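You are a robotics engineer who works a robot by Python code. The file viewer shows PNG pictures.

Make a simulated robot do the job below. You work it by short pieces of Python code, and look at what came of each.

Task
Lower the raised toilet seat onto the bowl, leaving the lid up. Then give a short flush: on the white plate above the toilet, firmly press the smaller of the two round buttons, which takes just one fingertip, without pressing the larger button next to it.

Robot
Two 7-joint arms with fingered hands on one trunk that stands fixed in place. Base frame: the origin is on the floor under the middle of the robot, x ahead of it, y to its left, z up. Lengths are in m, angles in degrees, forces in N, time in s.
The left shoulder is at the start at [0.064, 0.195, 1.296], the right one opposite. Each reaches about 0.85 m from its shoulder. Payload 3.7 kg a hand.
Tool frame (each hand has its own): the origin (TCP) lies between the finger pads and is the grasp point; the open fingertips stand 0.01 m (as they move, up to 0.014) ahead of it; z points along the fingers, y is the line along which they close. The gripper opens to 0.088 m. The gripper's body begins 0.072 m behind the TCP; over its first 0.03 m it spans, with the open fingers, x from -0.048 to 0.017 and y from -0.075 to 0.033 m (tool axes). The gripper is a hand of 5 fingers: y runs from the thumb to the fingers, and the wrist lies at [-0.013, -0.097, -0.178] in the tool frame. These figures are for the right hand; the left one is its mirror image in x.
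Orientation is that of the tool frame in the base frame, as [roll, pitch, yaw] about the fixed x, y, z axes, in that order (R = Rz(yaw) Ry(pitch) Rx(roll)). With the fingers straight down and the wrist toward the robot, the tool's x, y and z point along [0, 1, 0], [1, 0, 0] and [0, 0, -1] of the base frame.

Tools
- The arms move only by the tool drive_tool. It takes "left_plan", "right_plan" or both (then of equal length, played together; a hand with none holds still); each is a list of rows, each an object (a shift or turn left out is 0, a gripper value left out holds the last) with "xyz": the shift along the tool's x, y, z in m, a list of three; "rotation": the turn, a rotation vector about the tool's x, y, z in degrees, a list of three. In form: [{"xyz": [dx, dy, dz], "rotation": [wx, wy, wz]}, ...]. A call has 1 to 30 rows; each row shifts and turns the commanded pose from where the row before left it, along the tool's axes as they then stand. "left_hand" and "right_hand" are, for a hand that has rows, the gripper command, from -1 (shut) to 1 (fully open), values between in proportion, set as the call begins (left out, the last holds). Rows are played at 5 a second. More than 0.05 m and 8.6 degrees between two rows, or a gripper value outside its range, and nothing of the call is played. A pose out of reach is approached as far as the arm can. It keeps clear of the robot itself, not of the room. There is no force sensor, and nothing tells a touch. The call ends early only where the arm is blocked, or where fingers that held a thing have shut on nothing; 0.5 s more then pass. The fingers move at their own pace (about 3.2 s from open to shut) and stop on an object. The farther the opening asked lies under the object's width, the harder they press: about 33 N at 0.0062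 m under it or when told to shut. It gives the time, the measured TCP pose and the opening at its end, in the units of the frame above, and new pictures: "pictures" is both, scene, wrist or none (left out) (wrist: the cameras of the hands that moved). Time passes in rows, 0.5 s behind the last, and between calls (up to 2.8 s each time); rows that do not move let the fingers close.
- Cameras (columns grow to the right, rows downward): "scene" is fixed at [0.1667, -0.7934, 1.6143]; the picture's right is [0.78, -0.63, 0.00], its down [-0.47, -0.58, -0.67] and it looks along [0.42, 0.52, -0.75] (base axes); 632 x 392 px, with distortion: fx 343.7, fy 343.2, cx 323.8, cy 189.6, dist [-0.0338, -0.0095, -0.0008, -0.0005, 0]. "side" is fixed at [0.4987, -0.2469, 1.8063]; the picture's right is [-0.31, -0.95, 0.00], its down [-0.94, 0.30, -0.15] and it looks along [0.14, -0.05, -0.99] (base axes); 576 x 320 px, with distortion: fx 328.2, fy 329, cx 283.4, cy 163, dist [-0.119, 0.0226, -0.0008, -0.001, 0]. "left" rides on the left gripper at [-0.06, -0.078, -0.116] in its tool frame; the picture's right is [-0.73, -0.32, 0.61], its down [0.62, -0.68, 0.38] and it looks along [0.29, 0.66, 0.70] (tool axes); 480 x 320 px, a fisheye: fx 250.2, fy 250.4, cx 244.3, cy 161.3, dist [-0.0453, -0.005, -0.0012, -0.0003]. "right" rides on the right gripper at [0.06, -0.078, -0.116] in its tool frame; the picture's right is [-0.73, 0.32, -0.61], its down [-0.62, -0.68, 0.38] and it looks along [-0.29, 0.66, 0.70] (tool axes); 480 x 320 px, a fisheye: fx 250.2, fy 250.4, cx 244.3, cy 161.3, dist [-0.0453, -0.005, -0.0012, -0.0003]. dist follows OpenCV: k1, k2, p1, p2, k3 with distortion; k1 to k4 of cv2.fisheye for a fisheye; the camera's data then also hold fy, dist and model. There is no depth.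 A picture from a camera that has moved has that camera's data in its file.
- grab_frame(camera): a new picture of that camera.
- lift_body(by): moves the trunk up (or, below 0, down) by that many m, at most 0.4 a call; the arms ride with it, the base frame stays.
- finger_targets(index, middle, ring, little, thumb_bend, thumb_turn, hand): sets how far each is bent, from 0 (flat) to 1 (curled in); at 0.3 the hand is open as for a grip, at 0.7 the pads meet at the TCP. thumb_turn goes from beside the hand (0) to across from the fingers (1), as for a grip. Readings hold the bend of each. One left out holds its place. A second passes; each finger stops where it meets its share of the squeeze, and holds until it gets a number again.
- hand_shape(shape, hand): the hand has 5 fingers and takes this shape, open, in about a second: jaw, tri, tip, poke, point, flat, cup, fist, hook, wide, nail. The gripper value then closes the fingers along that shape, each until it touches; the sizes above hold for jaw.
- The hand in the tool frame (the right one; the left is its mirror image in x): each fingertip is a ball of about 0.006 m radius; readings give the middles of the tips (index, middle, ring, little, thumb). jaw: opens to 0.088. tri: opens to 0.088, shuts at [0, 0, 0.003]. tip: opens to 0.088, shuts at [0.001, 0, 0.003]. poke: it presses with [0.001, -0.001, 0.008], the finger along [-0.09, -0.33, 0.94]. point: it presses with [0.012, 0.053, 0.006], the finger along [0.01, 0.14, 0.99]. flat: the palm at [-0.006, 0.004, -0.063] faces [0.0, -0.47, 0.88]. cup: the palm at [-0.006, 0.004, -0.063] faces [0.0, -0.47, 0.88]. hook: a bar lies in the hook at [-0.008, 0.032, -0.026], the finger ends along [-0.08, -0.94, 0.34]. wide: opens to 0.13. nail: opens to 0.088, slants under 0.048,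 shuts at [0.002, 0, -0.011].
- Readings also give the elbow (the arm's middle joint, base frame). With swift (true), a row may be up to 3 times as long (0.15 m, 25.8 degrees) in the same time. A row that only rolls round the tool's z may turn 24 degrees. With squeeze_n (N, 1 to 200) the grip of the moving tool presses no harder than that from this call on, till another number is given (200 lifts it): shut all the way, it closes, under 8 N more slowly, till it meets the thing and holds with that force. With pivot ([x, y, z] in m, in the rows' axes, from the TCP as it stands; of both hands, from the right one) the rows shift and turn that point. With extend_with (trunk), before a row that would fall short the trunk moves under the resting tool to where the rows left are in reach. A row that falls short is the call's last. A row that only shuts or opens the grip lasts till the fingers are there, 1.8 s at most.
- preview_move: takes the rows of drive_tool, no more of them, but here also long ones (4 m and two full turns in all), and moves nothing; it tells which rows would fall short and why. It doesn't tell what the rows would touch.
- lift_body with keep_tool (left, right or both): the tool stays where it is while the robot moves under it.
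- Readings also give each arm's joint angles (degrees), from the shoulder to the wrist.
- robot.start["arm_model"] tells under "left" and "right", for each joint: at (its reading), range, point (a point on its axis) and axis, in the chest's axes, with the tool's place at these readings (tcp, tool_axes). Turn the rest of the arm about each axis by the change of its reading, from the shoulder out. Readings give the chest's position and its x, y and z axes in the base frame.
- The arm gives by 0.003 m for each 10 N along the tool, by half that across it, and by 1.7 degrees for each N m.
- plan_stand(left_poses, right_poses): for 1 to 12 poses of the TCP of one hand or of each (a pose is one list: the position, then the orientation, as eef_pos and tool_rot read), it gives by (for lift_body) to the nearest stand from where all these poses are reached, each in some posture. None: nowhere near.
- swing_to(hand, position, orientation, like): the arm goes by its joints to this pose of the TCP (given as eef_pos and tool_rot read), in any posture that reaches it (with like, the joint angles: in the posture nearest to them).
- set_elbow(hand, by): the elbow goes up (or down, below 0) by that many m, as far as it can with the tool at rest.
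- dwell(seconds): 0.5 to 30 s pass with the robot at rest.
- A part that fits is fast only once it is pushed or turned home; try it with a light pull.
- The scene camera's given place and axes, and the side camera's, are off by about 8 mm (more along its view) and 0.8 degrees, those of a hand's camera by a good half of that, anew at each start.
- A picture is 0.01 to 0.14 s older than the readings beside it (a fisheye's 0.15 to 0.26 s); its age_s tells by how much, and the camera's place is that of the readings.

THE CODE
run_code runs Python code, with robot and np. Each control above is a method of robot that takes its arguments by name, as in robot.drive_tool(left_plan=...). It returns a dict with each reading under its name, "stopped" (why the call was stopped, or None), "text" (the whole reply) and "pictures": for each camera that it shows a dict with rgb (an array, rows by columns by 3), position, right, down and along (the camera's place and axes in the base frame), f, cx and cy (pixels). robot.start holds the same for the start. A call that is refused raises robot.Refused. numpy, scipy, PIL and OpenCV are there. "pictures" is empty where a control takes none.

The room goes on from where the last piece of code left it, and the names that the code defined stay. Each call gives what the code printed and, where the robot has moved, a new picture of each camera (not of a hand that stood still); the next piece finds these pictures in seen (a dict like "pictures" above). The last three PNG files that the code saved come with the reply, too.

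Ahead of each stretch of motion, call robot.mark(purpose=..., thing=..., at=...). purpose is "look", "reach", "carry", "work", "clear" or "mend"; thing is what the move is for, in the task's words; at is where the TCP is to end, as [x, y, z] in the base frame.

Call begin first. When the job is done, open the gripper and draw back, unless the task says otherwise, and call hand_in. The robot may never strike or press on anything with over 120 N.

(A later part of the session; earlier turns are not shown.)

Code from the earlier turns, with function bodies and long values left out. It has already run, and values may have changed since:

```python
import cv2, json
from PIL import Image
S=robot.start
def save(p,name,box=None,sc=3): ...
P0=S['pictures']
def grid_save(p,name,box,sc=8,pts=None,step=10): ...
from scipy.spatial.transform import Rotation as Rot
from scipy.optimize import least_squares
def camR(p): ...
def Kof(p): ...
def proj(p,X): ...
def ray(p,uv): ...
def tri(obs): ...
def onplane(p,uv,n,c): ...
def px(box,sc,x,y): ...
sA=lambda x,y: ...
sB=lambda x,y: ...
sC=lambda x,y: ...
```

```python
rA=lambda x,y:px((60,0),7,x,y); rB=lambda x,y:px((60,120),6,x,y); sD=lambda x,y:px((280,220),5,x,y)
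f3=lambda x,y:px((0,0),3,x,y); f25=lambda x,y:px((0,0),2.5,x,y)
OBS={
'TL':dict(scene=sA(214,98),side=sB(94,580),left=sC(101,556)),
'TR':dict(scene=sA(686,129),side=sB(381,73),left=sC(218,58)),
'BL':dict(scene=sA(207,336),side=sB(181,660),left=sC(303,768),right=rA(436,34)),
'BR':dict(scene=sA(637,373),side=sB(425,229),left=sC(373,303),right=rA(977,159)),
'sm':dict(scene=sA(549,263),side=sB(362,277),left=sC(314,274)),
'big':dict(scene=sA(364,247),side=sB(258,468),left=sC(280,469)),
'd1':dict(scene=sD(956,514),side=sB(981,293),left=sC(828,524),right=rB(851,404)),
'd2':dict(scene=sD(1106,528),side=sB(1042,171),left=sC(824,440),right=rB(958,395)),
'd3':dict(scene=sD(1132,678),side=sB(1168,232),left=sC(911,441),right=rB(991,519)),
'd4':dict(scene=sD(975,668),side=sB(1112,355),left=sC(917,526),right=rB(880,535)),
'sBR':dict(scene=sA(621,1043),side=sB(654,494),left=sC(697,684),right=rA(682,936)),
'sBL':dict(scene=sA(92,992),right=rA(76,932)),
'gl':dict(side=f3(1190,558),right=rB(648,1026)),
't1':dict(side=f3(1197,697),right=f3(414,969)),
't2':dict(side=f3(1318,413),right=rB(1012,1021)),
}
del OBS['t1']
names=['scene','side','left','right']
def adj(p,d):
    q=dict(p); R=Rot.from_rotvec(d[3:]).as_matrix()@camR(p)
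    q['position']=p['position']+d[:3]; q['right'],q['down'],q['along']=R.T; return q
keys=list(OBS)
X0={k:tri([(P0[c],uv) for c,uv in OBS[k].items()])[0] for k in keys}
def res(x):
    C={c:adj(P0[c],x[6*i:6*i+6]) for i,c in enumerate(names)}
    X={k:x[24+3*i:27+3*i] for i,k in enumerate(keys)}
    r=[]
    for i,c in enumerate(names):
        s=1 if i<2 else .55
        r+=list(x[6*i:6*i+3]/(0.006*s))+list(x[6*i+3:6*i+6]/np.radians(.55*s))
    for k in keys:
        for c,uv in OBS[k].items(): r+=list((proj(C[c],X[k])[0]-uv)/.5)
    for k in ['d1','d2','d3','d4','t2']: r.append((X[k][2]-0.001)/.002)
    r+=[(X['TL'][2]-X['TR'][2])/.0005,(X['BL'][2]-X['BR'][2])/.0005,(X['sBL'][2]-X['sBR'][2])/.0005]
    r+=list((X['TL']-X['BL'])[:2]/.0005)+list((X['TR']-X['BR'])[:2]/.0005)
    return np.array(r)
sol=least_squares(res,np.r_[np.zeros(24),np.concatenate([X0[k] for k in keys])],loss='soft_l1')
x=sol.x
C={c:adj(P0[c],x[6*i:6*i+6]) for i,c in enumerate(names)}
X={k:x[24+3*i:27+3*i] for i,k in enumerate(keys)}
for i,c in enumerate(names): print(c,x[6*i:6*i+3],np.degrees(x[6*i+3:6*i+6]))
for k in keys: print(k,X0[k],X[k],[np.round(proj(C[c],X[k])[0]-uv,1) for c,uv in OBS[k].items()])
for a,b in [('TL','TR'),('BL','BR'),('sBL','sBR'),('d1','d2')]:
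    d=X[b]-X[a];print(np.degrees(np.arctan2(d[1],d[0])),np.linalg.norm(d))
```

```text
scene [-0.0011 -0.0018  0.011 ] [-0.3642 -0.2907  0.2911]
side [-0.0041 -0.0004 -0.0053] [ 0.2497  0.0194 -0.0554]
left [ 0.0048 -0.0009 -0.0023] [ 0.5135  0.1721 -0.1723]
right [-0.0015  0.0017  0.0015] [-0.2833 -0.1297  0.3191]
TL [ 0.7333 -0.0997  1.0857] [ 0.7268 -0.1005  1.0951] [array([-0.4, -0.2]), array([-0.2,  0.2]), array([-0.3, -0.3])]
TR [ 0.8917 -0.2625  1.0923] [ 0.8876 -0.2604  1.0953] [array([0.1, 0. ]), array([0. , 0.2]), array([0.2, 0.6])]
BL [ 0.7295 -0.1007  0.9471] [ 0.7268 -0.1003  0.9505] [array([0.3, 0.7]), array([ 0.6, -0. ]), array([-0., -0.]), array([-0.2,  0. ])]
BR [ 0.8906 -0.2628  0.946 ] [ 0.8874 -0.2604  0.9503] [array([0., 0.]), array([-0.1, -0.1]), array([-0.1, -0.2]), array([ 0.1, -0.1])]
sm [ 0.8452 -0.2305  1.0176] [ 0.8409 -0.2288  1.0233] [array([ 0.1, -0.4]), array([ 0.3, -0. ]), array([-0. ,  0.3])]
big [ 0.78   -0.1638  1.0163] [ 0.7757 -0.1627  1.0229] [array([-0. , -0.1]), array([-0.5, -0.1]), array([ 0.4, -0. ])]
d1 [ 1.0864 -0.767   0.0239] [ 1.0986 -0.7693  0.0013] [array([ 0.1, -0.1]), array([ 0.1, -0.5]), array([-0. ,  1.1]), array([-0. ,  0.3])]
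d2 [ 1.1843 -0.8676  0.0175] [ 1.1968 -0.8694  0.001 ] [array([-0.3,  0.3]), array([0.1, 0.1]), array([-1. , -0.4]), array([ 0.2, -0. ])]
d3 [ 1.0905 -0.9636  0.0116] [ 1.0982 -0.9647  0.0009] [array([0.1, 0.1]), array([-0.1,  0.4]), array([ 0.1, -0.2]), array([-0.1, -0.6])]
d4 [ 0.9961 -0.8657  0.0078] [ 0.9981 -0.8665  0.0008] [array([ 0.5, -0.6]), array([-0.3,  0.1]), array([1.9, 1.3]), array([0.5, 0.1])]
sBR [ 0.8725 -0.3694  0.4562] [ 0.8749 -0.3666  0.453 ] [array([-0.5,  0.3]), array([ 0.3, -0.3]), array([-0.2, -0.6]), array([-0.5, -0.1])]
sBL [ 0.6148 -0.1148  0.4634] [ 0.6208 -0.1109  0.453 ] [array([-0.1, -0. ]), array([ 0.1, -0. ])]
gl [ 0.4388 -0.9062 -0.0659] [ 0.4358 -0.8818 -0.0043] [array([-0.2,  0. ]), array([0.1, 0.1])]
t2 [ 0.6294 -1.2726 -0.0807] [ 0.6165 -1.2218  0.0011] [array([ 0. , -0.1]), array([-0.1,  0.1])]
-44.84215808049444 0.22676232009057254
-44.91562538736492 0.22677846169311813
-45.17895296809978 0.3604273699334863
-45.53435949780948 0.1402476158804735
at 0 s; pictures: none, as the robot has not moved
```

```python
U=np.array([1,-1,0])/np.sqrt(2);V=np.array([-1,-1,0])/np.sqrt(2);Z=np.array([0,0,1.])
O=np.array([0.8071,-0.1804,0]);M=np.array([U,V,Z])
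W=lambda t:O+np.array(t)@M
T=lambda w:(np.array(w)-O)@M.T
for k in keys: print(k,T(X[k]))
print('rsh',T([.064,-.195,1.296]),'lsh',T([.064,.195,1.296]),'base',T([0,0,0]))
print('rh',T(S['right_eef_pos']),'lh',T(S['left_eef_pos']))
for c in C: print(c,T(C[c]['position']))
def rect(p,o,a,b,ra,rb,res=.001):
    A,B=np.meshgrid(np.arange(*ra,res),np.arange(rb[1],rb[0],-res))
    pts=W(np.array(o)+A.reshape(-1,1)*np.array(a)+B.reshape(-1,1)*np.array(b))
    uv=proj(p,pts).astype(np.float32).reshape(A.shape+(2,))
    return cv2.remap(p['rgb'],uv[...,0],uv[...,1],cv2.INTER_CUBIC)
# bowl inner edge
bow=dict(side=[sB(*q) for q in [(583,840),(610,745),(680,680),(770,661),(870,680),(980,742),(1050,820),(1074,900),(1050,1000),(980,1062),(890,1083),(780,1060),(670,990),(605,915)]],
 scene=[sD(*q) for q in [(320,155),(230,182),(160,275),(136,400),(160,515),(230,585),(310,604),(400,578),(472,495),(503,380),(484,262),(412,180)]],
 right=[rB(*q) for q in [(330,182),(240,204),(170,290),(146,420),(165,560),(230,680),(310,738),(400,749),(500,705),(555,620),(572,510),(545,360),(490,255),(420,202)]],
 left=[sC(*q) for q in [(748,940),(775,860),(850,790),(950,765),(1050,785),(775,1030),(850,1105),(950,1133),(1050,1115)]])
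def f(x):
    r=[]
    for c,uv in bow.items():
        t=T(onplane(C[c],uv,Z,x[0])); r+=list((np.hypot((t[:,0]-x[1])/x[3],(t[:,1]-x[2])/x[4])-1)*.15)
    return np.array(r)
s=least_squares(f,[.4,0,.3,.13,.18]);print('bowl',s.x,np.std(s.fun))
zr=s.x[0]
ims=[rect(C[c],(0,0,zr),(1,0,0),(0,-1,0),(-.25,.25),(-.65,0.05),.00125) for c in names]
Image.fromarray(np.hstack(ims)).save('a.png')
# seat front face
sin_=dict(scene=[sA(*q) for q in [(380,576),(300,588),(240,622),(460,590),(530,640),(568,720),(560,810),(510,895),(450,940),(380,954),(300,936),(235,885),(204,815)]],
 right=[rA(*q) for q in [(560,384),(450,402),(350,470),(280,570),(250,690),(272,795),(340,848),(440,857),(550,828),(660,745),(730,630),(760,520),(725,432),(650,394)]],
 side=[sB(*q) for q in [(580,510),(570,590),(535,675),(480,760),(430,798),(564,445)]],
 left=[sC(*q) for q in [(625,610),(655,700),(668,800),(663,890),(640,960)]])
sout=dict(scene=[sA(*q) for q in [(380,497),(290,506),(210,540),(150,588),(470,507),(560,545),(630,605),(675,680),(686,760),(670,850),(640,970),(80,760),(86,900)]],
 right=[rA(*q) for q in [(570,268),(450,280),(330,330),(230,415),(150,510),(100,640),(80,800),(690,280),(800,322),(880,400),(908,490),(880,610),(800,740),(730,855)]],
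 side=[sB(*q) for q in [(520,365),(450,475),(400,575),(350,690),(322,790),(616,355),(634,420)]],
 left=[sC(*q) for q in [(520,470),(505,580),(502,700),(504,800),(515,930),(535,1040),(590,440),(640,530),(680,630)]])
def g(x):
    v0,tilt,u0,zc,a,b,A,zo,B=x
    n=V*np.cos(tilt)+Z*np.sin(tilt); e=np.array([0,-np.sin(tilt),np.cos(tilt)]);o=np.array([0,v0,.453])
    r=[]
    for c,uv in sin_.items():
        t=T(onplane(C[c],uv,n,n@W(o)))-o;w=np.abs(ray(C[c],uv)@n)
        r+=list((np.hypot((t[:,0]-u0)/a,(t@e-zc)/b)-1)*.12*w)
    for c,uv in sout.items():
        t=T(onplane(C[c],uv,n,n@W(o)))-o;w=np.abs(ray(C[c],uv)@n)
        r+=list((np.hypot((t[:,0]-u0)/A,np.maximum(t@e-zo,0)/B)-1)*.19*w)
    return np.array(r)
s=least_squares(g,[.083,.08,0,.2,.11,.15,.18,.2,.22]);print('seat',s.x,np.degrees(s.x[1]),np.std(s.fun));print(np.round(s.fun*1000,1))
seatfit=s.x
tl=s.x[1]
ims=[rect(C[c],(0,s.x[0],.453),(1,0,0),(0,-np.sin(tl),np.cos(tl)),(-.25,.25),(-.1,0.5),.00125) for c in names]
Image.fromarray(np.hstack(ims)).save('b.png')
```

```text
TL [-0.1133  0.0003  1.0951]
TR [ 0.1135 -0.0003  1.0953]
BL [-0.1134  0.0001  0.9505]
BR [ 0.1133 -0.0002  0.9503]
sm [0.0581 0.0103 1.0233]
big [-0.0347  0.0096  1.0229]
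d1 [0.6226 0.2103 0.0013]
d2 [0.7628 0.2116 0.001 ]
d3 [0.7604 0.3487 0.0009]
d4 [0.6202 0.3501 0.0008]
sBR [0.1796 0.0837 0.453 ]
sBL [-0.1809  0.0826  0.453 ]
gl [ 0.2334  0.7585 -0.0043]
t2 [0.6016 0.8712 0.0011]
rsh [-0.5151  0.5358  1.296 ] lsh [-0.7909  0.26    1.296 ] base [-0.6983  0.4431  0.    ]
rh [-0.1055  0.5261  1.172 ] lh [-0.2673  0.0953  1.2162]
scene [-0.0189  0.8884  1.6253]
side [-0.1737  0.2683  1.801 ]
left [-0.275   0.1904  1.3299]
right [-0.2049  0.5387  1.2888]
bowl [ 0.4146 -0.0003  0.3154  0.1383  0.1809] 0.002794911231704251
seat [ 0.0821  0.0644 -0.0007  0.2313  0.1127  0.1635  0.182   0.2302  0.2175] 3.688748630501719 0.0013207846626393093
[-2.   1.1  4.6 -1.   0.8  1.3 -0.9 -1.5  0.2 -0.2 -0.6 -0.6 -2.4 -2.6  1.1  1.2 -0.7 -1.5  1.   1.   0.1  2.   1.1 -1.5  1.5  1.  -2.1 -0.3  1.8
  0.8 -0.5 -1.7  0.1 -2.3 -0.5  0.9  0.4 -1.2 -1.6 -0.6 -1.2 -1.7 -0.7 -0.4 -0.4  0.2 -0.7 -0.1  0.3 -0.1 -0.3 -0.4  2.1  2.1 -1.2 -0.2  1.1  1.3
 -0.6  1.   2.2  2.2 -0.8 -1.6  0.1  3.2  0.1 -1.5 -0.3  0.2 -1.9 -1.7  0.2 -0.3 -0.4  0.1  0.3  0.4 -0.5  0.1  1.1]
at 0 s; pictures: a.png, b.png
```

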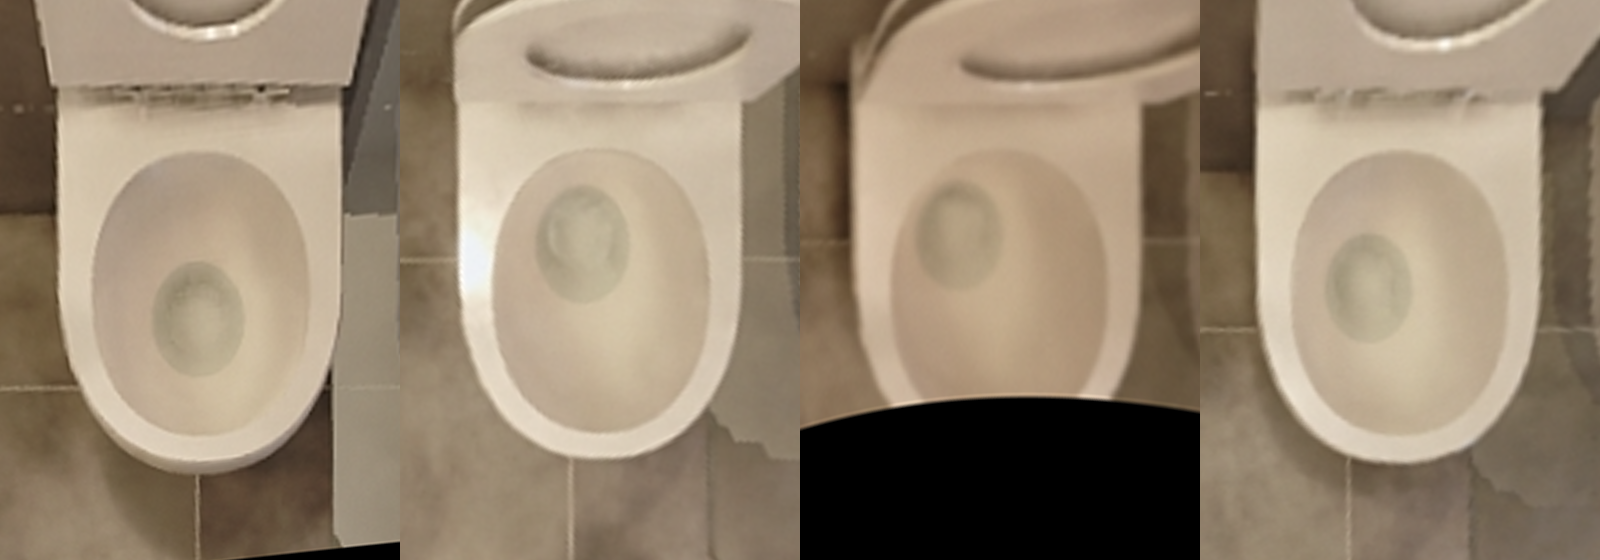

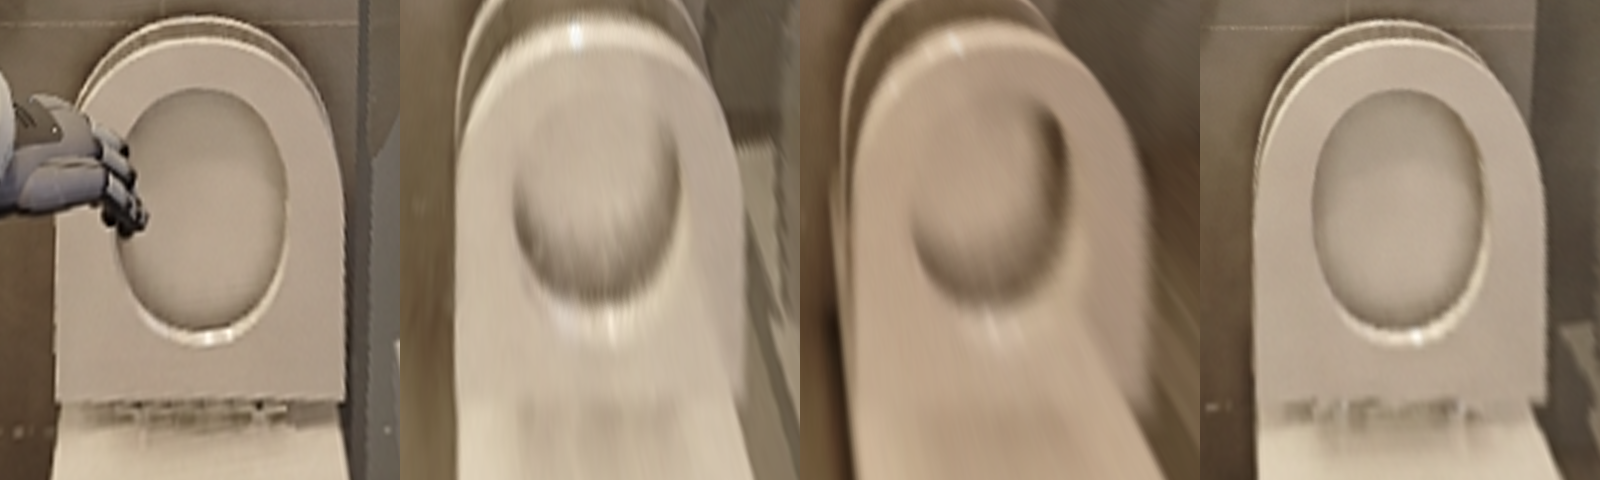

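```python
import matplotlib; matplotlib.use('Agg')
import matplotlib.pyplot as plt
fig,ax=plt.subplots(4,1,figsize=(14,12))
vs=np.arange(-.04,.1,.0005)
for i,c in enumerate(names):
    for u in [-.02,0,.02]:
        uv=proj(C[c],W(np.c_[vs*0+u,vs,vs*0+.898])).astype(np.float32)
        val=cv2.remap(C[c]['rgb'],uv[None,:,0],uv[None,:,1],cv2.INTER_CUBIC)[0].mean(1)
        ax[i].plot(vs,val)
    ax[i].set_title(c);ax[i].set_xticks(np.arange(-.04,.1,.01));ax[i].grid()
plt.tight_layout();plt.savefig('a.png')
```

```text
Traceback (most recent call last):
  File "code6", line 2, in <module>
    import matplotlib; matplotlib.use('Agg')
    ^^^^^^^^^^^^^^^^^
ModuleNotFoundError: No module named 'matplotlib'
at 0 s; pictures: none, as the robot has not moved
```

```python
ims=[]
for c in names:
    im=rect(C[c],(0,0,.898),(1,0,0),(0,-1,0),(-.08,.08),(-.1,0.04),.0004).copy()
    for v in np.arange(-.03,.1,.01):
        y=int((v+.04)/.0004);cv2.line(im,(190,y),(210,y),(255,0,0),1);cv2.putText(im,'%d'%round(v*1000),(215,y+4),0,.35,(0,0,255),1)
    ims.append(im)
Image.fromarray(cv2.resize(np.vstack([np.hstack(ims[:2]),np.hstack(ims[2:])]),None,fx=1.7,fy=1.7)).save('a.png')
vs=np.arange(-.01,.07,.002)
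print((vs*1000).round().astype(int))
for c in names:
    uv=proj(C[c],W(np.c_[vs*0,vs,vs*0+.898])).astype(np.float32)
    print(c,cv2.remap(C[c]['rgb'],uv[None,:,0],uv[None,:,1],cv2.INTER_CUBIC)[0].mean(1).astype(int))
grid_save(P0['left'],'b.png',(330,150,420,250),12)
save(P0['left'],'c.png')
```

```text
[-10  -8  -6  -4  -2   0   2   4   6   8  10  12  14  16  18  20  22  24  26  28  30  32  34  36  38  40  42  44  46  48  50  52  54  56  58  60  62
  64  66  68]
scene [ 86  82  80  78  75  72  67  50  47  77 123 168 204 214 192 145 106  95 101 103 106 107 102  99 106 116 143 175 203 214 207 193 180 166 159 160 159
 159 160 161]
side [ 99  91  88  89  82  71  61  58  53  76 122 178 198 203 184 147 120 111 110 109 107 105 104 100 104 118 141 172 192 208 210 207 193 178 173 174 174
 174 175 177]
left [ 83  79  74  68  65  61  55  48  48  66 105 147 170 174 160 134 108  96  91  90  87  84  81  79  80  95 127 155 173 183 185 180 171 159 150 147 147
 146 146 147]
right [ 95  93  91  89  85  82  78  73  76  87 108 142 169 191 194 180 155 127 115 110 110 114 114 113 112 113 127 148 182 209 222 217 205 192 178 171 167
 168 169 169]
at 0 s; pictures: a.png, b.png, c.png
```

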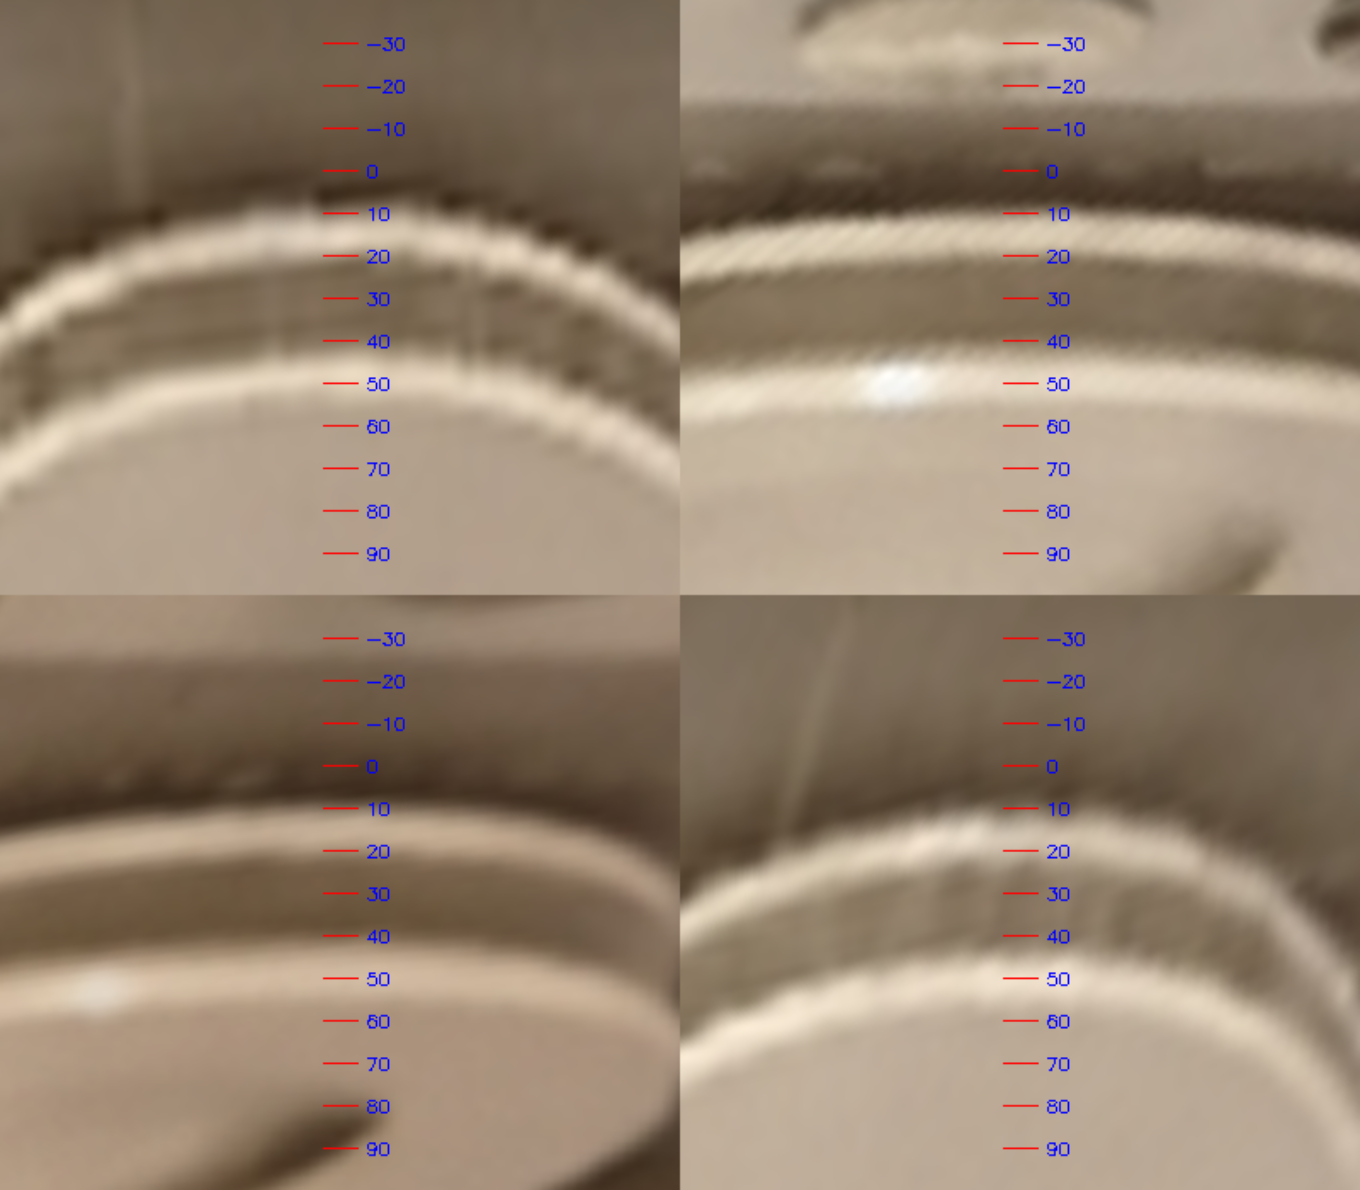

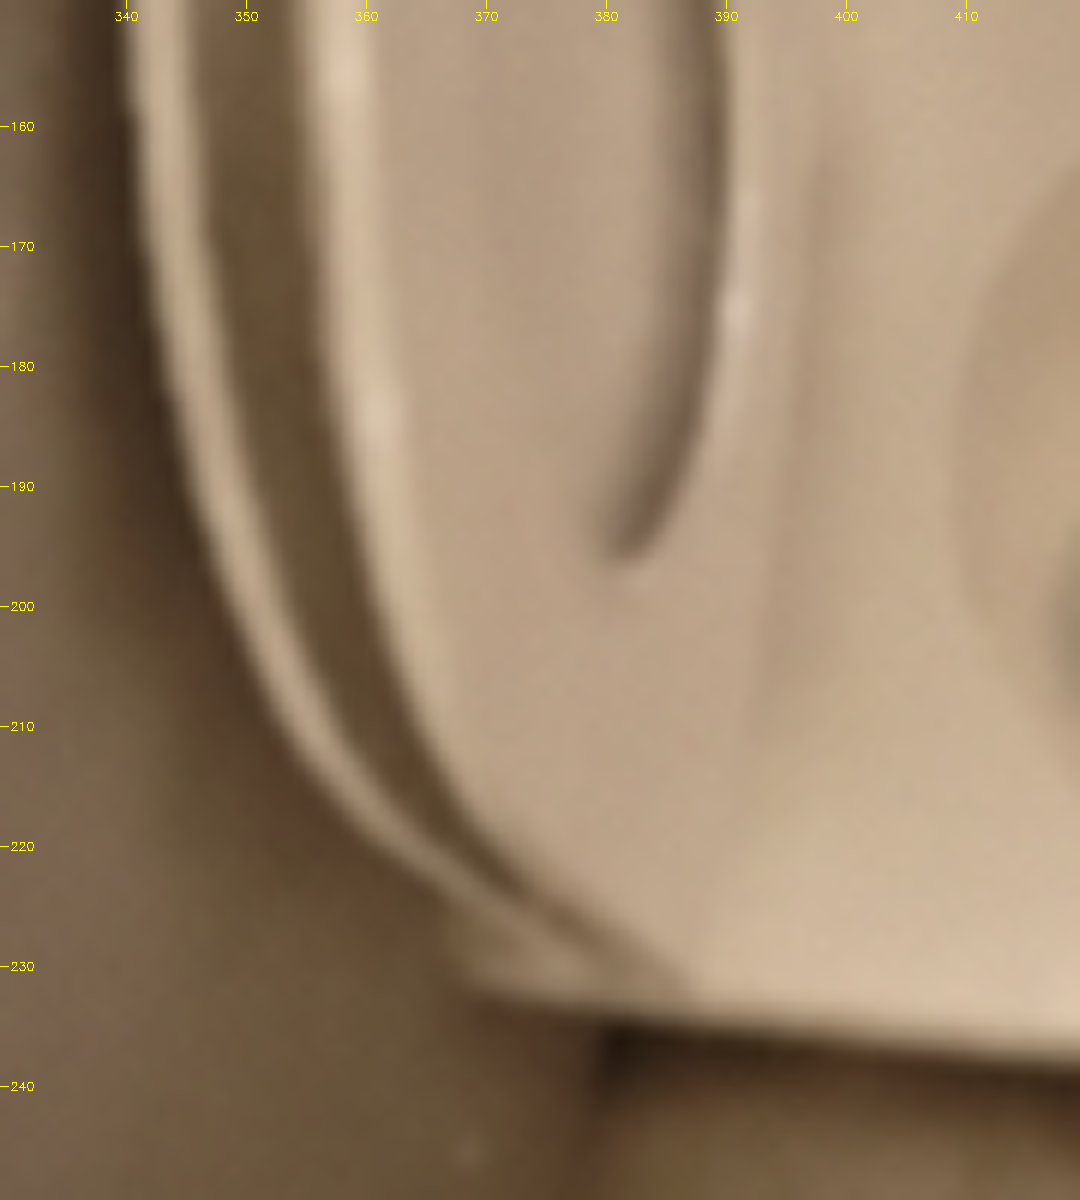

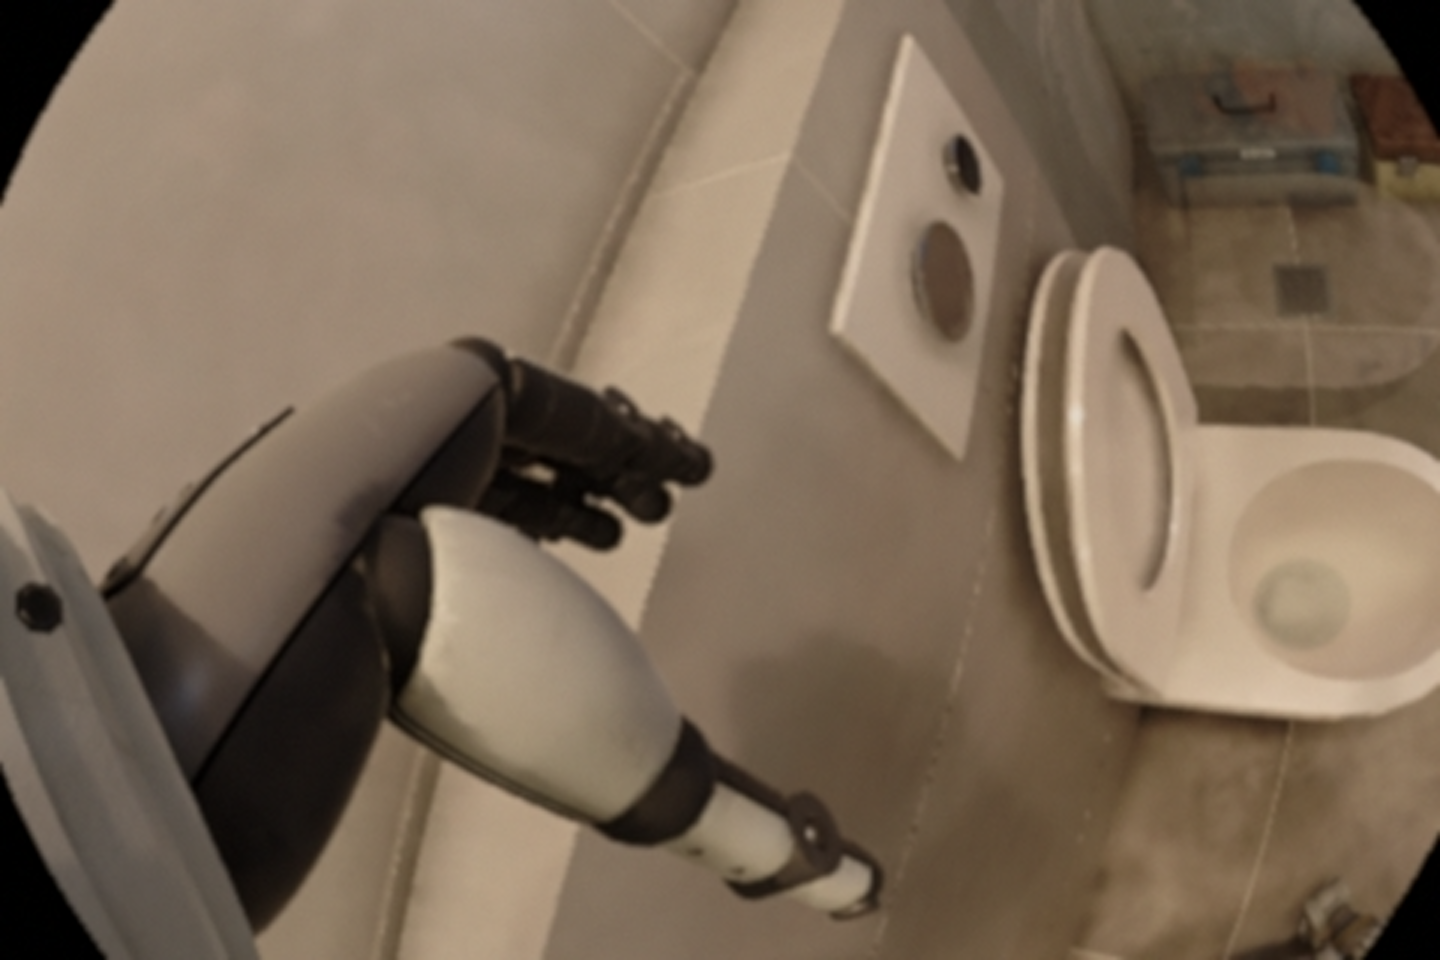

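```python
grid_save(P0['scene'],'a.png',(0,0,320,392),3,step=20)
grid_save(P0['side'],'b.png',(0,160,400,320),4,step=20)
wall=V@W([0,-.01,0])
print('ledge edge scene',T(onplane(C['scene'],[f25(1108,172),f25(700,144),f25(365,130),f25(563,637)],V,wall)))
print('ledge edge side',T(onplane(C['side'],[f3(760,5),f3(585,290),f3(340,750)],V,wall)))
print('floor line',T(onplane(C['scene'],[f25(563,637),f25(750,657),f25(575,885),f25(420,980),f25(470,860),f25(470,790)],Z,0)))
print('ledge back',T(onplane(C['side'],[f3(470,235),f3(120,865)],Z,1.15)))
print('l elbow',T(S['left_elbow']),'r elbow',T(S['right_elbow']))
print('far wall',T(onplane(C['side'],[f3(1580,550),f3(1490,800)],Z,0)))
print('knee',[ (T(a),b) for a,b in [tri([(C['scene'],f25(543,793)),(C['side'],f3(925,888)),(C['right'],f3(58,765))])]])
```

```text
ledge edge scene [[ 0.2093 -0.01    1.1525]
 [-0.2432 -0.01    1.1534]
 [-0.6448 -0.01    1.1482]
 [-0.6458 -0.01    0.0117]]
ledge edge side [[ 0.2126 -0.01    1.136 ]
 [-0.047  -0.01    1.1456]
 [-0.4068 -0.01    1.1343]]
floor line [[-0.6503 -0.0165  0.    ]
 [-0.2398 -0.0172  0.    ]
 [-0.4768  0.4778  0.    ]
 [-0.6929  0.6615  0.    ]
 [-0.6796  0.46    0.    ]
 [-0.727   0.3344  0.    ]]
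ledge back [[-0.049  -0.1043  1.15  ]
 [-0.5494 -0.1075  1.15  ]]
l elbow [-0.5646  0.0233  1.222 ] r elbow [-0.3285  0.7652  1.1385]
far wall [[0.6034 1.4669 0.    ]
 [0.0825 1.4768 0.    ]]
knee [(array([-0.4169,  0.4944,  0.4923]), [array([-0.9,  0.1]), array([ 0.2, -1.5]), array([-0.6,  0.2])])]
at 0 s; pictures: a.png, b.png
```

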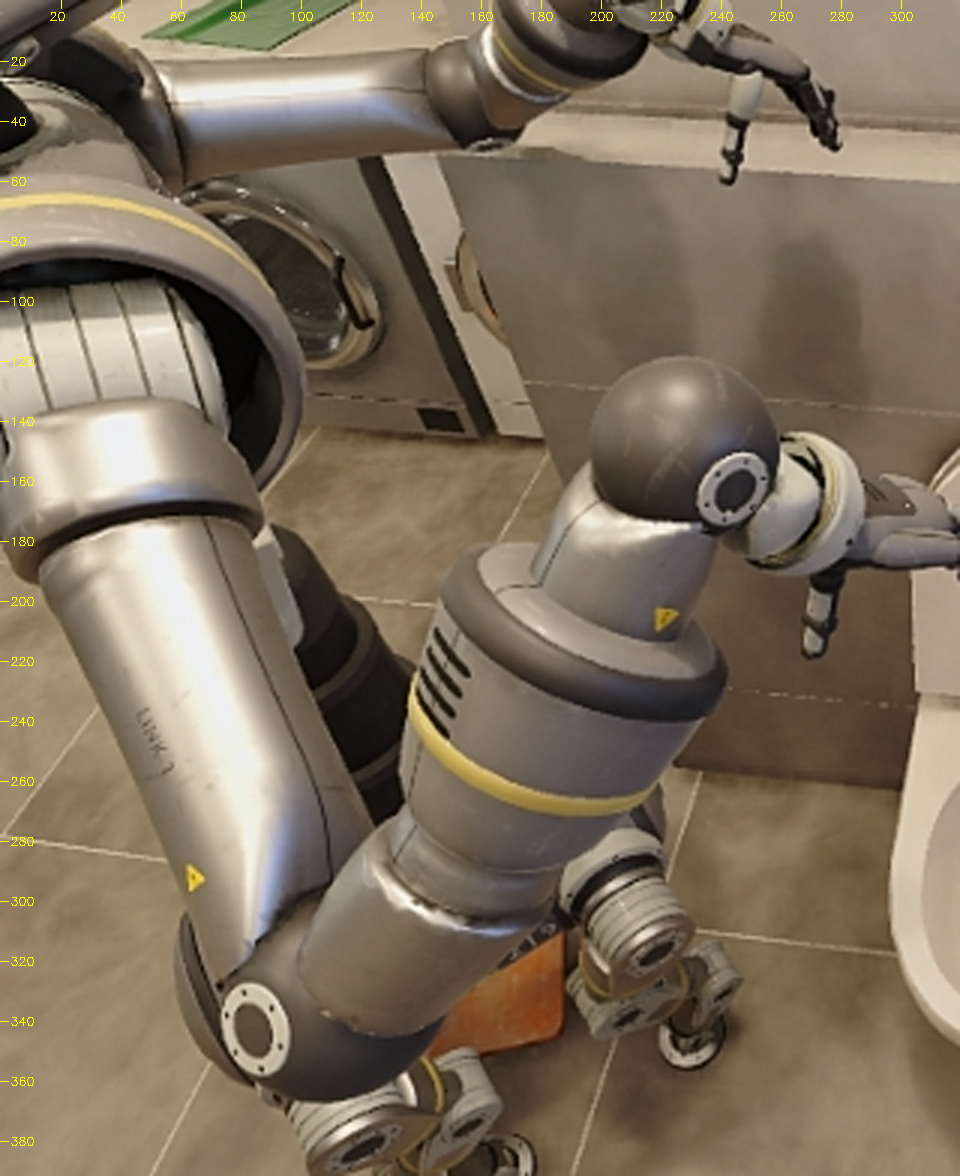

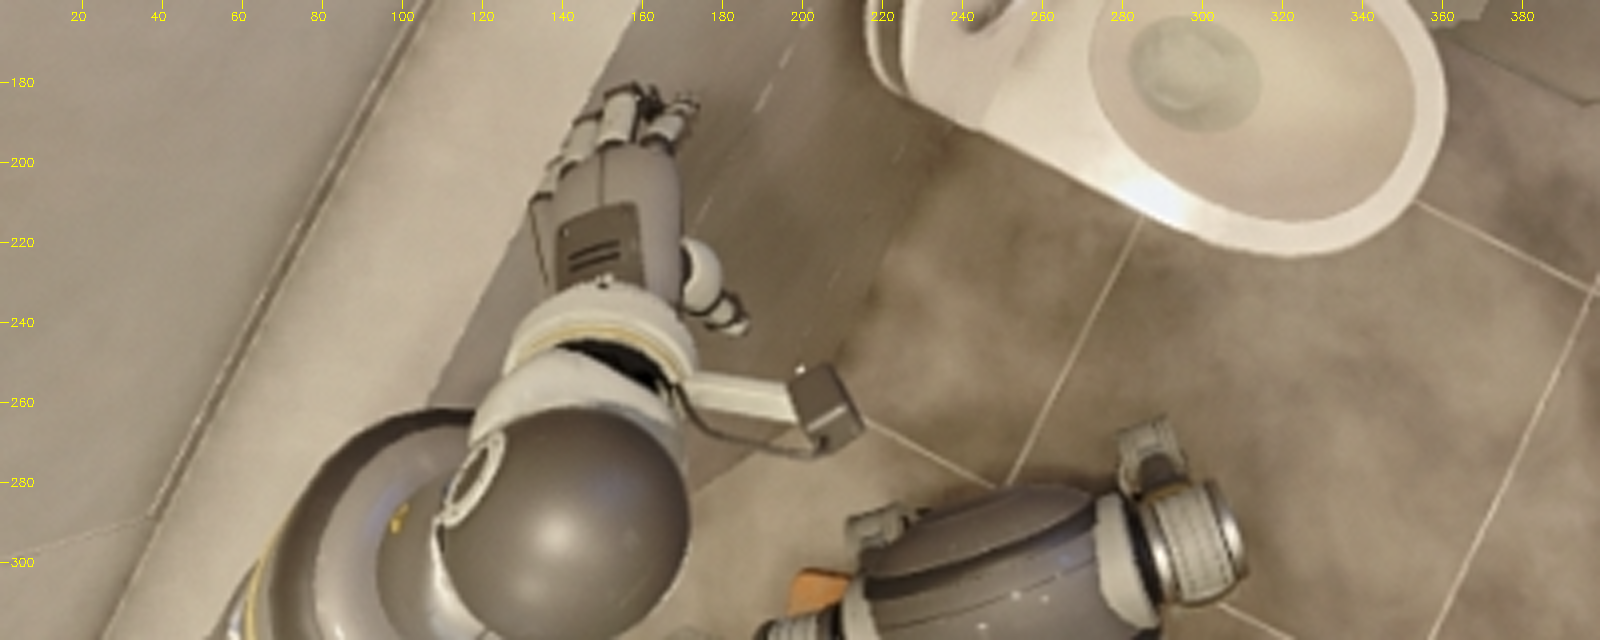

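```python
AM=S['arm_model']
def fk(h,q,chest):
    m=AM[h];cp,cR=chest
    R=np.eye(3);t=np.zeros(3);pts=[];axs=[]
    for i in range(7):
        p=np.array(m['point'][i]);a=np.array(m['axis'][i]);a=a/np.linalg.norm(a)
        pts.append(R@p+t);axs.append(R@a)
        Ri=cv2.Rodrigues(a*np.radians(q[i]-m['at'][i]))[0]
        t=R@(p-Ri@p)+t;R=R@Ri
    tcp=R@np.array(m['tcp'])+t;Rt=R@np.array(m['tool_axes']).T
    return cp+cR@tcp,cR@Rt,cp+np.array(pts)@cR.T,np.array(axs)@cR.T
def chest_of(r): return np.array(r['chest position']),np.array(r['chest axes']).T
def pose_of(r,h): return np.array(r[h+'_eef_pos']),Rot.from_euler('xyz',r[h+'_tool_rot'],degrees=True).as_matrix()
eul=lambda R:list(Rot.from_matrix(R).as_euler('xyz',degrees=True))
def ik(h,p,R,q0,chest,it=60):
    q=np.array(q0,float);rg=np.array(AM[h]['range'])
    for k in range(it):
        t,Rt,pts,axs=fk(h,q,chest)
        e=np.r_[p-t,.3*Rot.from_matrix(R@Rt.T).as_rotvec()]
        if np.linalg.norm(e)<2e-4:break
        J=np.vstack([np.cross(axs,t-pts).T,.3*axs.T])
        act=np.ones(7)
        for _ in range(3):
            Ja=J*act
            dq=np.degrees(Ja.T@np.linalg.solve(Ja@Ja.T+4e-4*np.eye(6),e))
            bad=((q<=rg[:,0]+2)&(dq<0))|((q>=rg[:,1]-2)&(dq>0))
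            if not bad.any():break
            act[bad]=0
        dq*=min(1,15/max(np.abs(dq).max(),1e-9))
        q=np.clip(q+dq,rg[:,0]+2,rg[:,1]-2)
    return q,np.linalg.norm(e)
ch0=chest_of(S)
for h in ['left','right']:
    t,R,pts,_=fk(h,S[h+'_joint angles'],ch0);print(t,T(pts),np.linalg.norm(pts[3]-pts[1]),np.linalg.norm(pts[5]-pts[3]))
def rows_between(p0,R0,poses):
    rows=[]
    for p,R in poses:
        rows.append(dict(xyz=[float(a) for a in R0.T@(p-p0)],rotation=[float(a) for a in Rot.from_matrix(R0.T@R).as_rotvec(degrees=True)]));p0,R0=p,R
    return rows
HV,HZ=0.065,0.435
def seat_frame(th):
    th=np.radians(th);return W([0,HV,HZ]),V*np.cos(th)+Z*np.sin(th),-V*np.sin(th)+Z*np.cos(th)
def grasp(th,phi,psi,tilt,depth=.012,off=0,roll=0):
    o,er,en=seat_frame(th);ph=np.radians(phi);ps=np.radians(psi)
    nrm=-np.sin(ph)/.181*U+np.cos(ph)/.216*er;nrm/=np.linalg.norm(nrm)
    p=o-.181*np.sin(ph)*U+(.247+.216*np.cos(ph))*er+(-.014+off)*en-depth*nrm
    z=np.sin(ps)*U-np.cos(ps)*er;y=en;R=np.c_[np.cross(y,z),y,z]
    return p,R@Rot.from_euler('XZ',[tilt,roll],degrees=True).as_matrix()
print(T(grasp(93.7,0,0,0,0)[0]))
for phi,psi,t1 in [(30,50,35),(45,60,35),(60,70,35),(60,70,45),(45,70,45),(70,80,30)]:
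    ps=[grasp(th,phi,psi,t1*(1-th/93.7)) for th in [93.7,70,45,20,1]]
    print(phi,psi,t1,robot.plan_stand(right_poses=[list(p)+eul(R) for p,R in ps])['text'])
r=robot.preview_move(right_plan=rows_between(*pose_of(S,'right'),[grasp(93.7,45,60,0)]));print(r)
```

```text
[ 0.5509 -0.0588  1.2166] [[-0.7419  0.3096  1.2964]
 [-0.7914  0.2601  1.2964]
 [-0.7303  0.1857  1.2697]
 [-0.566   0.0244  1.2239]
 [-0.4809  0.052   1.2745]
 [-0.3443  0.1548  1.3946]
 [-0.3209  0.1314  1.3506]] 0.334107562697705 0.30871125950323425
[ 0.3597 -0.4768  1.1729] [[-0.5651  0.4864  1.2964]
 [-0.5156  0.5359  1.2964]
 [-0.4665  0.6064  1.2455]
 [-0.3268  0.7642  1.1418]
 [-0.2578  0.7223  1.2055]
 [-0.1665  0.6032  1.3508]
 [-0.1431  0.5799  1.3068]] 0.33420813843005603 0.3087202058424218
[0.     0.0491 0.8979]
30 50 35 by: None
45 60 35 by: None
60 70 35 by: None
60 70 45 by: None
45 70 45 by: None
70 80 30 by: None
{'stopped': None, 'text': 'every row is in reach\nright fingertips at the last pose, as now bent (base frame): [[0.718, -0.097, 0.819], [0.725, -0.102, 0.831], [0.728, -0.104, 0.844], [0.723, -0.1, 0.864], [0.649, -0.168, 0.83]]', 'every row is in reach': '', 'right fingertips at the last pose, as now bent (base frame)': [[0.718, -0.097, 0.819], [0.725, -0.102, 0.831], [0.728, -0.104, 0.844], [0.723, -0.1, 0.864], [0.649, -0.168, 0.83]], 'pictures': {}}
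at 0 s; pictures: scene, side
```

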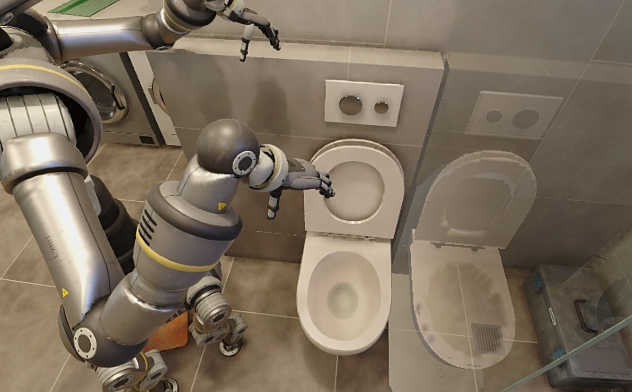

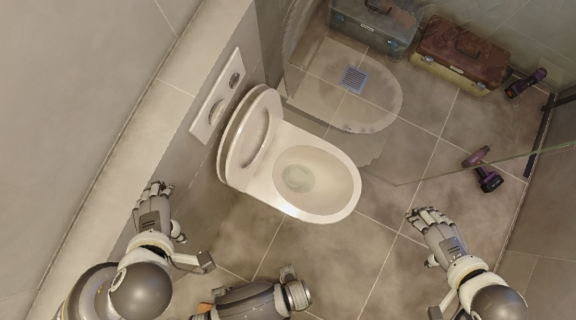

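```python
import time
t0=time.time()
sh=np.array([.064,-.195,1.296-.313])
for phi,psi in [(45,50),(45,80),(60,70),(60,90),(75,90)]:
    out=[]
    for t1 in [30,40,50,60,70]:
        p,R=grasp(1,phi,psi,t1)
        w=p+R@np.array([-.013,-.097,-.178])
        out.append((t1,round(float(np.linalg.norm(w-sh)),3),robot.plan_stand(right_poses=[list(p)+eul(R)])['by']))
    print(phi,psi,out)
print(time.time()-t0)
```

```text
45 50 [(30, 0.605, None), (40, 0.574, None), (50, 0.547, None), (60, 0.525, -0.2), (70, 0.509, -0.2)]
45 80 [(30, 0.585, None), (40, 0.554, None), (50, 0.526, -0.2), (60, 0.505, -0.2), (70, 0.49, -0.2)]
60 70 [(30, 0.581, None), (40, 0.549, None), (50, 0.521, None), (60, 0.499, -0.2), (70, 0.483, -0.2)]
60 90 [(30, 0.585, None), (40, 0.554, None), (50, 0.526, None), (60, 0.503, None), (70, 0.487, None)]
75 90 [(30, 0.593, None), (40, 0.561, None), (50, 0.534, None), (60, 0.511, None), (70, 0.494, None)]
3.965250015258789
at 0 s; pictures: scene, side
```

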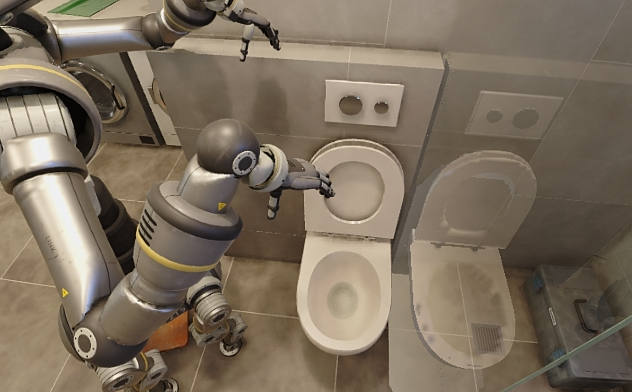

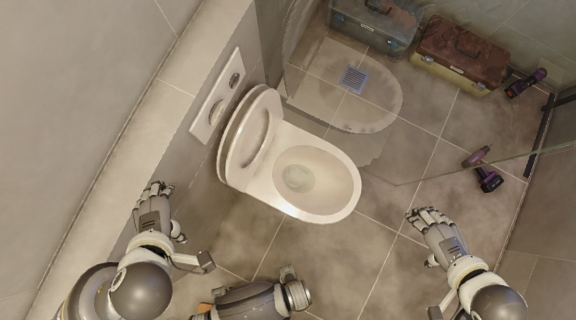

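```python
for phi,psi in [(0,0),(0,30),(0,50),(20,10),(20,30),(20,50),(35,20),(35,35),(45,30)]:
    out=[]
    for t1 in [25,30,35,40,45,50,60]:
        p,R=grasp(1,phi,psi,t1)
        w=p+R@np.array([-.013,-.097,-.178])
        out.append((t1,round(float(np.linalg.norm(w-sh)),3),robot.plan_stand(right_poses=[list(p)+eul(R)])['by']))
    print(phi,psi,out)
```

```text
0 0 [(25, 0.794, None), (30, 0.781, None), (35, 0.768, None), (40, 0.756, None), (45, 0.743, None), (50, 0.731, None), (60, 0.707, None)]
0 30 [(25, 0.724, None), (30, 0.711, None), (35, 0.697, None), (40, 0.684, None), (45, 0.672, None), (50, 0.661, None), (60, 0.641, None)]
0 50 [(25, 0.685, None), (30, 0.67, None), (35, 0.656, None), (40, 0.643, None), (45, 0.631, None), (50, 0.62, None), (60, 0.602, None)]
20 10 [(25, 0.732, None), (30, 0.719, None), (35, 0.705, None), (40, 0.692, None), (45, 0.679, None), (50, 0.666, None), (60, 0.642, None)]
20 30 [(25, 0.69, None), (30, 0.675, None), (35, 0.661, None), (40, 0.648, None), (45, 0.635, None), (50, 0.622, None), (60, 0.6, None)]
20 50 [(25, 0.654, None), (30, 0.638, None), (35, 0.624, None), (40, 0.61, None), (45, 0.597, None), (50, 0.585, None), (60, 0.564, None)]
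35 20 [(25, 0.684, None), (30, 0.67, None), (35, 0.656, None), (40, 0.641, None), (45, 0.628, None), (50, 0.615, None), (60, 0.591, None)]
35 35 [(25, 0.656, None), (30, 0.641, None), (35, 0.626, None), (40, 0.612, None), (45, 0.598, None), (50, 0.585, None), (60, 0.563, None)]
45 30 [(25, 0.651, None), (30, 0.635, None), (35, 0.62, None), (40, 0.606, None), (45, 0.592, None), (50, 0.579, None), (60, 0.555, None)]
at 0 s; pictures: scene, side
```

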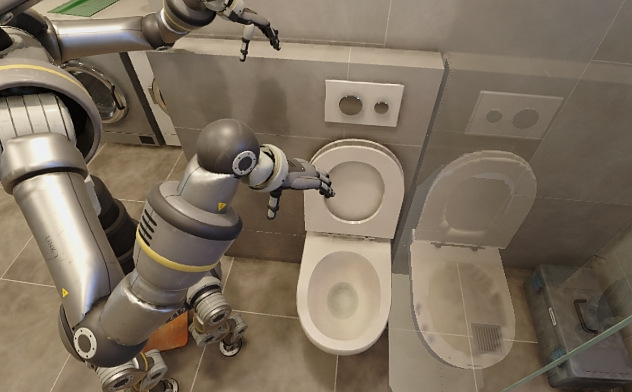

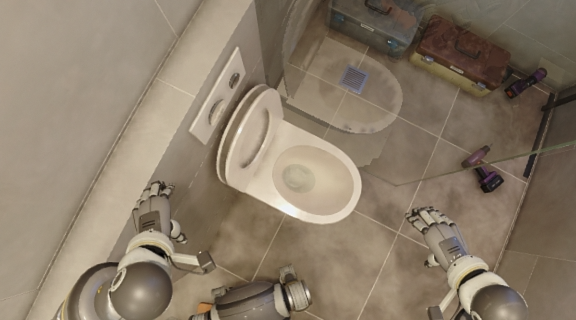

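```python
for xy in [(0.3,-0.45),(0.55,-0.2),(0.06,-0.55)]:
    print(xy,[(round(z,2),robot.plan_stand(right_poses=[[xy[0],xy[1],z,180,0,90]])['by']) for z in np.arange(.66,.24,-.03)])
p,R=grasp(1,35,35,55)
print(robot.preview_move(right_plan=rows_between(*pose_of(S,'right'),[(p,R)]))['text'])
p,R=grasp(1,45,60,35)
print(robot.preview_move(right_plan=rows_between(*pose_of(S,'right'),[(p,R)]))['text'])
```

```text
(0.3, -0.45) [(np.float64(0.66), -0.1), (np.float64(0.63), -0.1), (np.float64(0.6), -0.1), (np.float64(0.57), -0.2), (np.float64(0.54), -0.2), (np.float64(0.51), -0.2), (np.float64(0.48), -0.2), (np.float64(0.45), -0.2), (np.float64(0.42), -0.2), (np.float64(0.39), -0.2), (np.float64(0.36), -0.2), (np.float64(0.33), None), (np.float64(0.3), None), (np.float64(0.27), None), (np.float64(0.24), None)]
(0.55, -0.2) [(np.float64(0.66), -0.1), (np.float64(0.63), -0.1), (np.float64(0.6), -0.2), (np.float64(0.57), -0.2), (np.float64(0.54), -0.2), (np.float64(0.51), -0.2), (np.float64(0.48), -0.2), (np.float64(0.45), -0.2), (np.float64(0.42), -0.2), (np.float64(0.39), -0.2), (np.float64(0.36), -0.2), (np.float64(0.33), None), (np.float64(0.3), None), (np.float64(0.27), None), (np.float64(0.24), None)]
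(0.06, -0.55) [(np.float64(0.66), -0.2), (np.float64(0.63), -0.2), (np.float64(0.6), -0.2), (np.float64(0.57), -0.2), (np.float64(0.54), -0.2), (np.float64(0.51), -0.2), (np.float64(0.48), None), (np.float64(0.45), None), (np.float64(0.42), None), (np.float64(0.39), None), (np.float64(0.36), None), (np.float64(0.33), None), (np.float64(0.3), None), (np.float64(0.27), None), (np.float64(0.24), None)]
right hand would fall short: row 1 (row 1: the arm is stretched; short by 0.201 m and 9.0 degrees; the last pose is in reach with the trunk moved by -0.2 m; with extend_with the robot looks for a place from which the rows are in reach)
right fingertips at the last pose, as now bent (base frame): [[0.439, -0.437, 0.454], [0.443, -0.451, 0.454], [0.444, -0.465, 0.457], [0.435, -0.479, 0.469], [0.359, -0.457, 0.399]]
right hand would fall short: row 1 (row 1: the arm is stretched; short by 0.204 m and 15.0 degrees; no clear posture reaches the last pose from here; with extend_with the robot looks for a place from which the rows are in reach)
right fingertips at the last pose, as now bent (base frame): [[0.429, -0.42, 0.467], [0.427, -0.434, 0.467], [0.421, -0.447, 0.469], [0.404, -0.456, 0.477], [0.371, -0.411, 0.387]]
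at 0 s; pictures: scene, side
```

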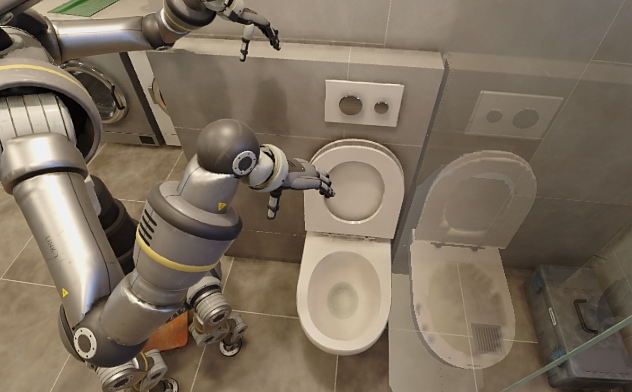

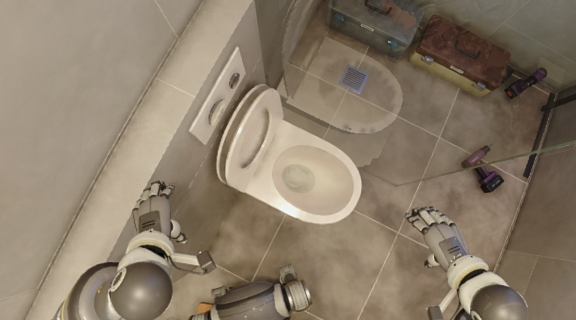

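```python
t,R,pts,_=fk('right',S['right_joint angles'],ch0);WR=R.T@(pts[5]-t);print(WR)
c0=np.array([.2,-.195,1.08]);B=[]
for d in [(0,0,-1),(.5,0,-1),(1,0,-1),(1,0,-.5),(0,-.5,-1),(0,-1,-1),(-.4,-.6,-1),(.5,-.5,-1),(1,-1,-.7),(1,0,-.1)]:
    d=np.array(d,float);d/=np.linalg.norm(d)
    a=np.array([0,.602,.7985]);xw=np.cross(d,np.cross([0,1,0],d));xw/=np.linalg.norm(xw)
    R=np.c_[xw,np.cross(d,xw),d]@np.c_[[1,0,0],np.cross(a,[1,0,0]),a].T
    lo,hi=.5,.8;by=None
    for i in range(7):
        m=(lo+hi)/2;b=robot.plan_stand(right_poses=[list(c0+m*d-R@WR)+eul(R)])['by']
        if b is None:hi=m
        else:lo=m;by=b
    print(d,lo,by)
    if by is not None:B.append(c0+lo*d)
B=np.array(B)
s=least_squares(lambda x:np.linalg.norm(B-[x[0],-.195,x[1]],axis=1)-x[2],[.2,1.1,.64],loss='soft_l1',f_scale=.003);print(s.x,s.fun)
print('washer',T(onplane(C['scene'],[(105,141),(163,145),(180,145)],Z,0)))
```

```text
[-0.0126 -0.0968 -0.1778]
[ 0.  0. -1.] 0.5 None
[ 0.4472  0.     -0.8944] 0.6101562500000001 -0.2
[ 0.7071  0.     -0.7071] 0.61484375 -0.2
[ 0.8944  0.     -0.4472] 0.6195312500000001 -0.2
[ 0.     -0.4472 -0.8944] 0.60546875 -0.2
[ 0.     -0.7071 -0.7071] 0.60546875 -0.2
[-0.3244 -0.4867 -0.8111] 0.60078125 -0.2
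[ 0.4082 -0.4082 -0.8165] 0.6101562500000001 -0.2
[ 0.6337 -0.6337 -0.4436] 0.6171875 -0.2
[ 0.995   0.     -0.0995] 0.62421875 -0.2
[0.2129 1.0886 0.6123] [-0.     -0.0003 -0.0003  0.001  -0.0006 -0.0003 -0.0002  0.0007  0.    ]
washer [[-1.812  -0.8278  0.    ]
 [-1.3644 -0.8352  0.    ]
 [-1.242  -0.8496  0.    ]]
at 0 s; pictures: scene, side
```

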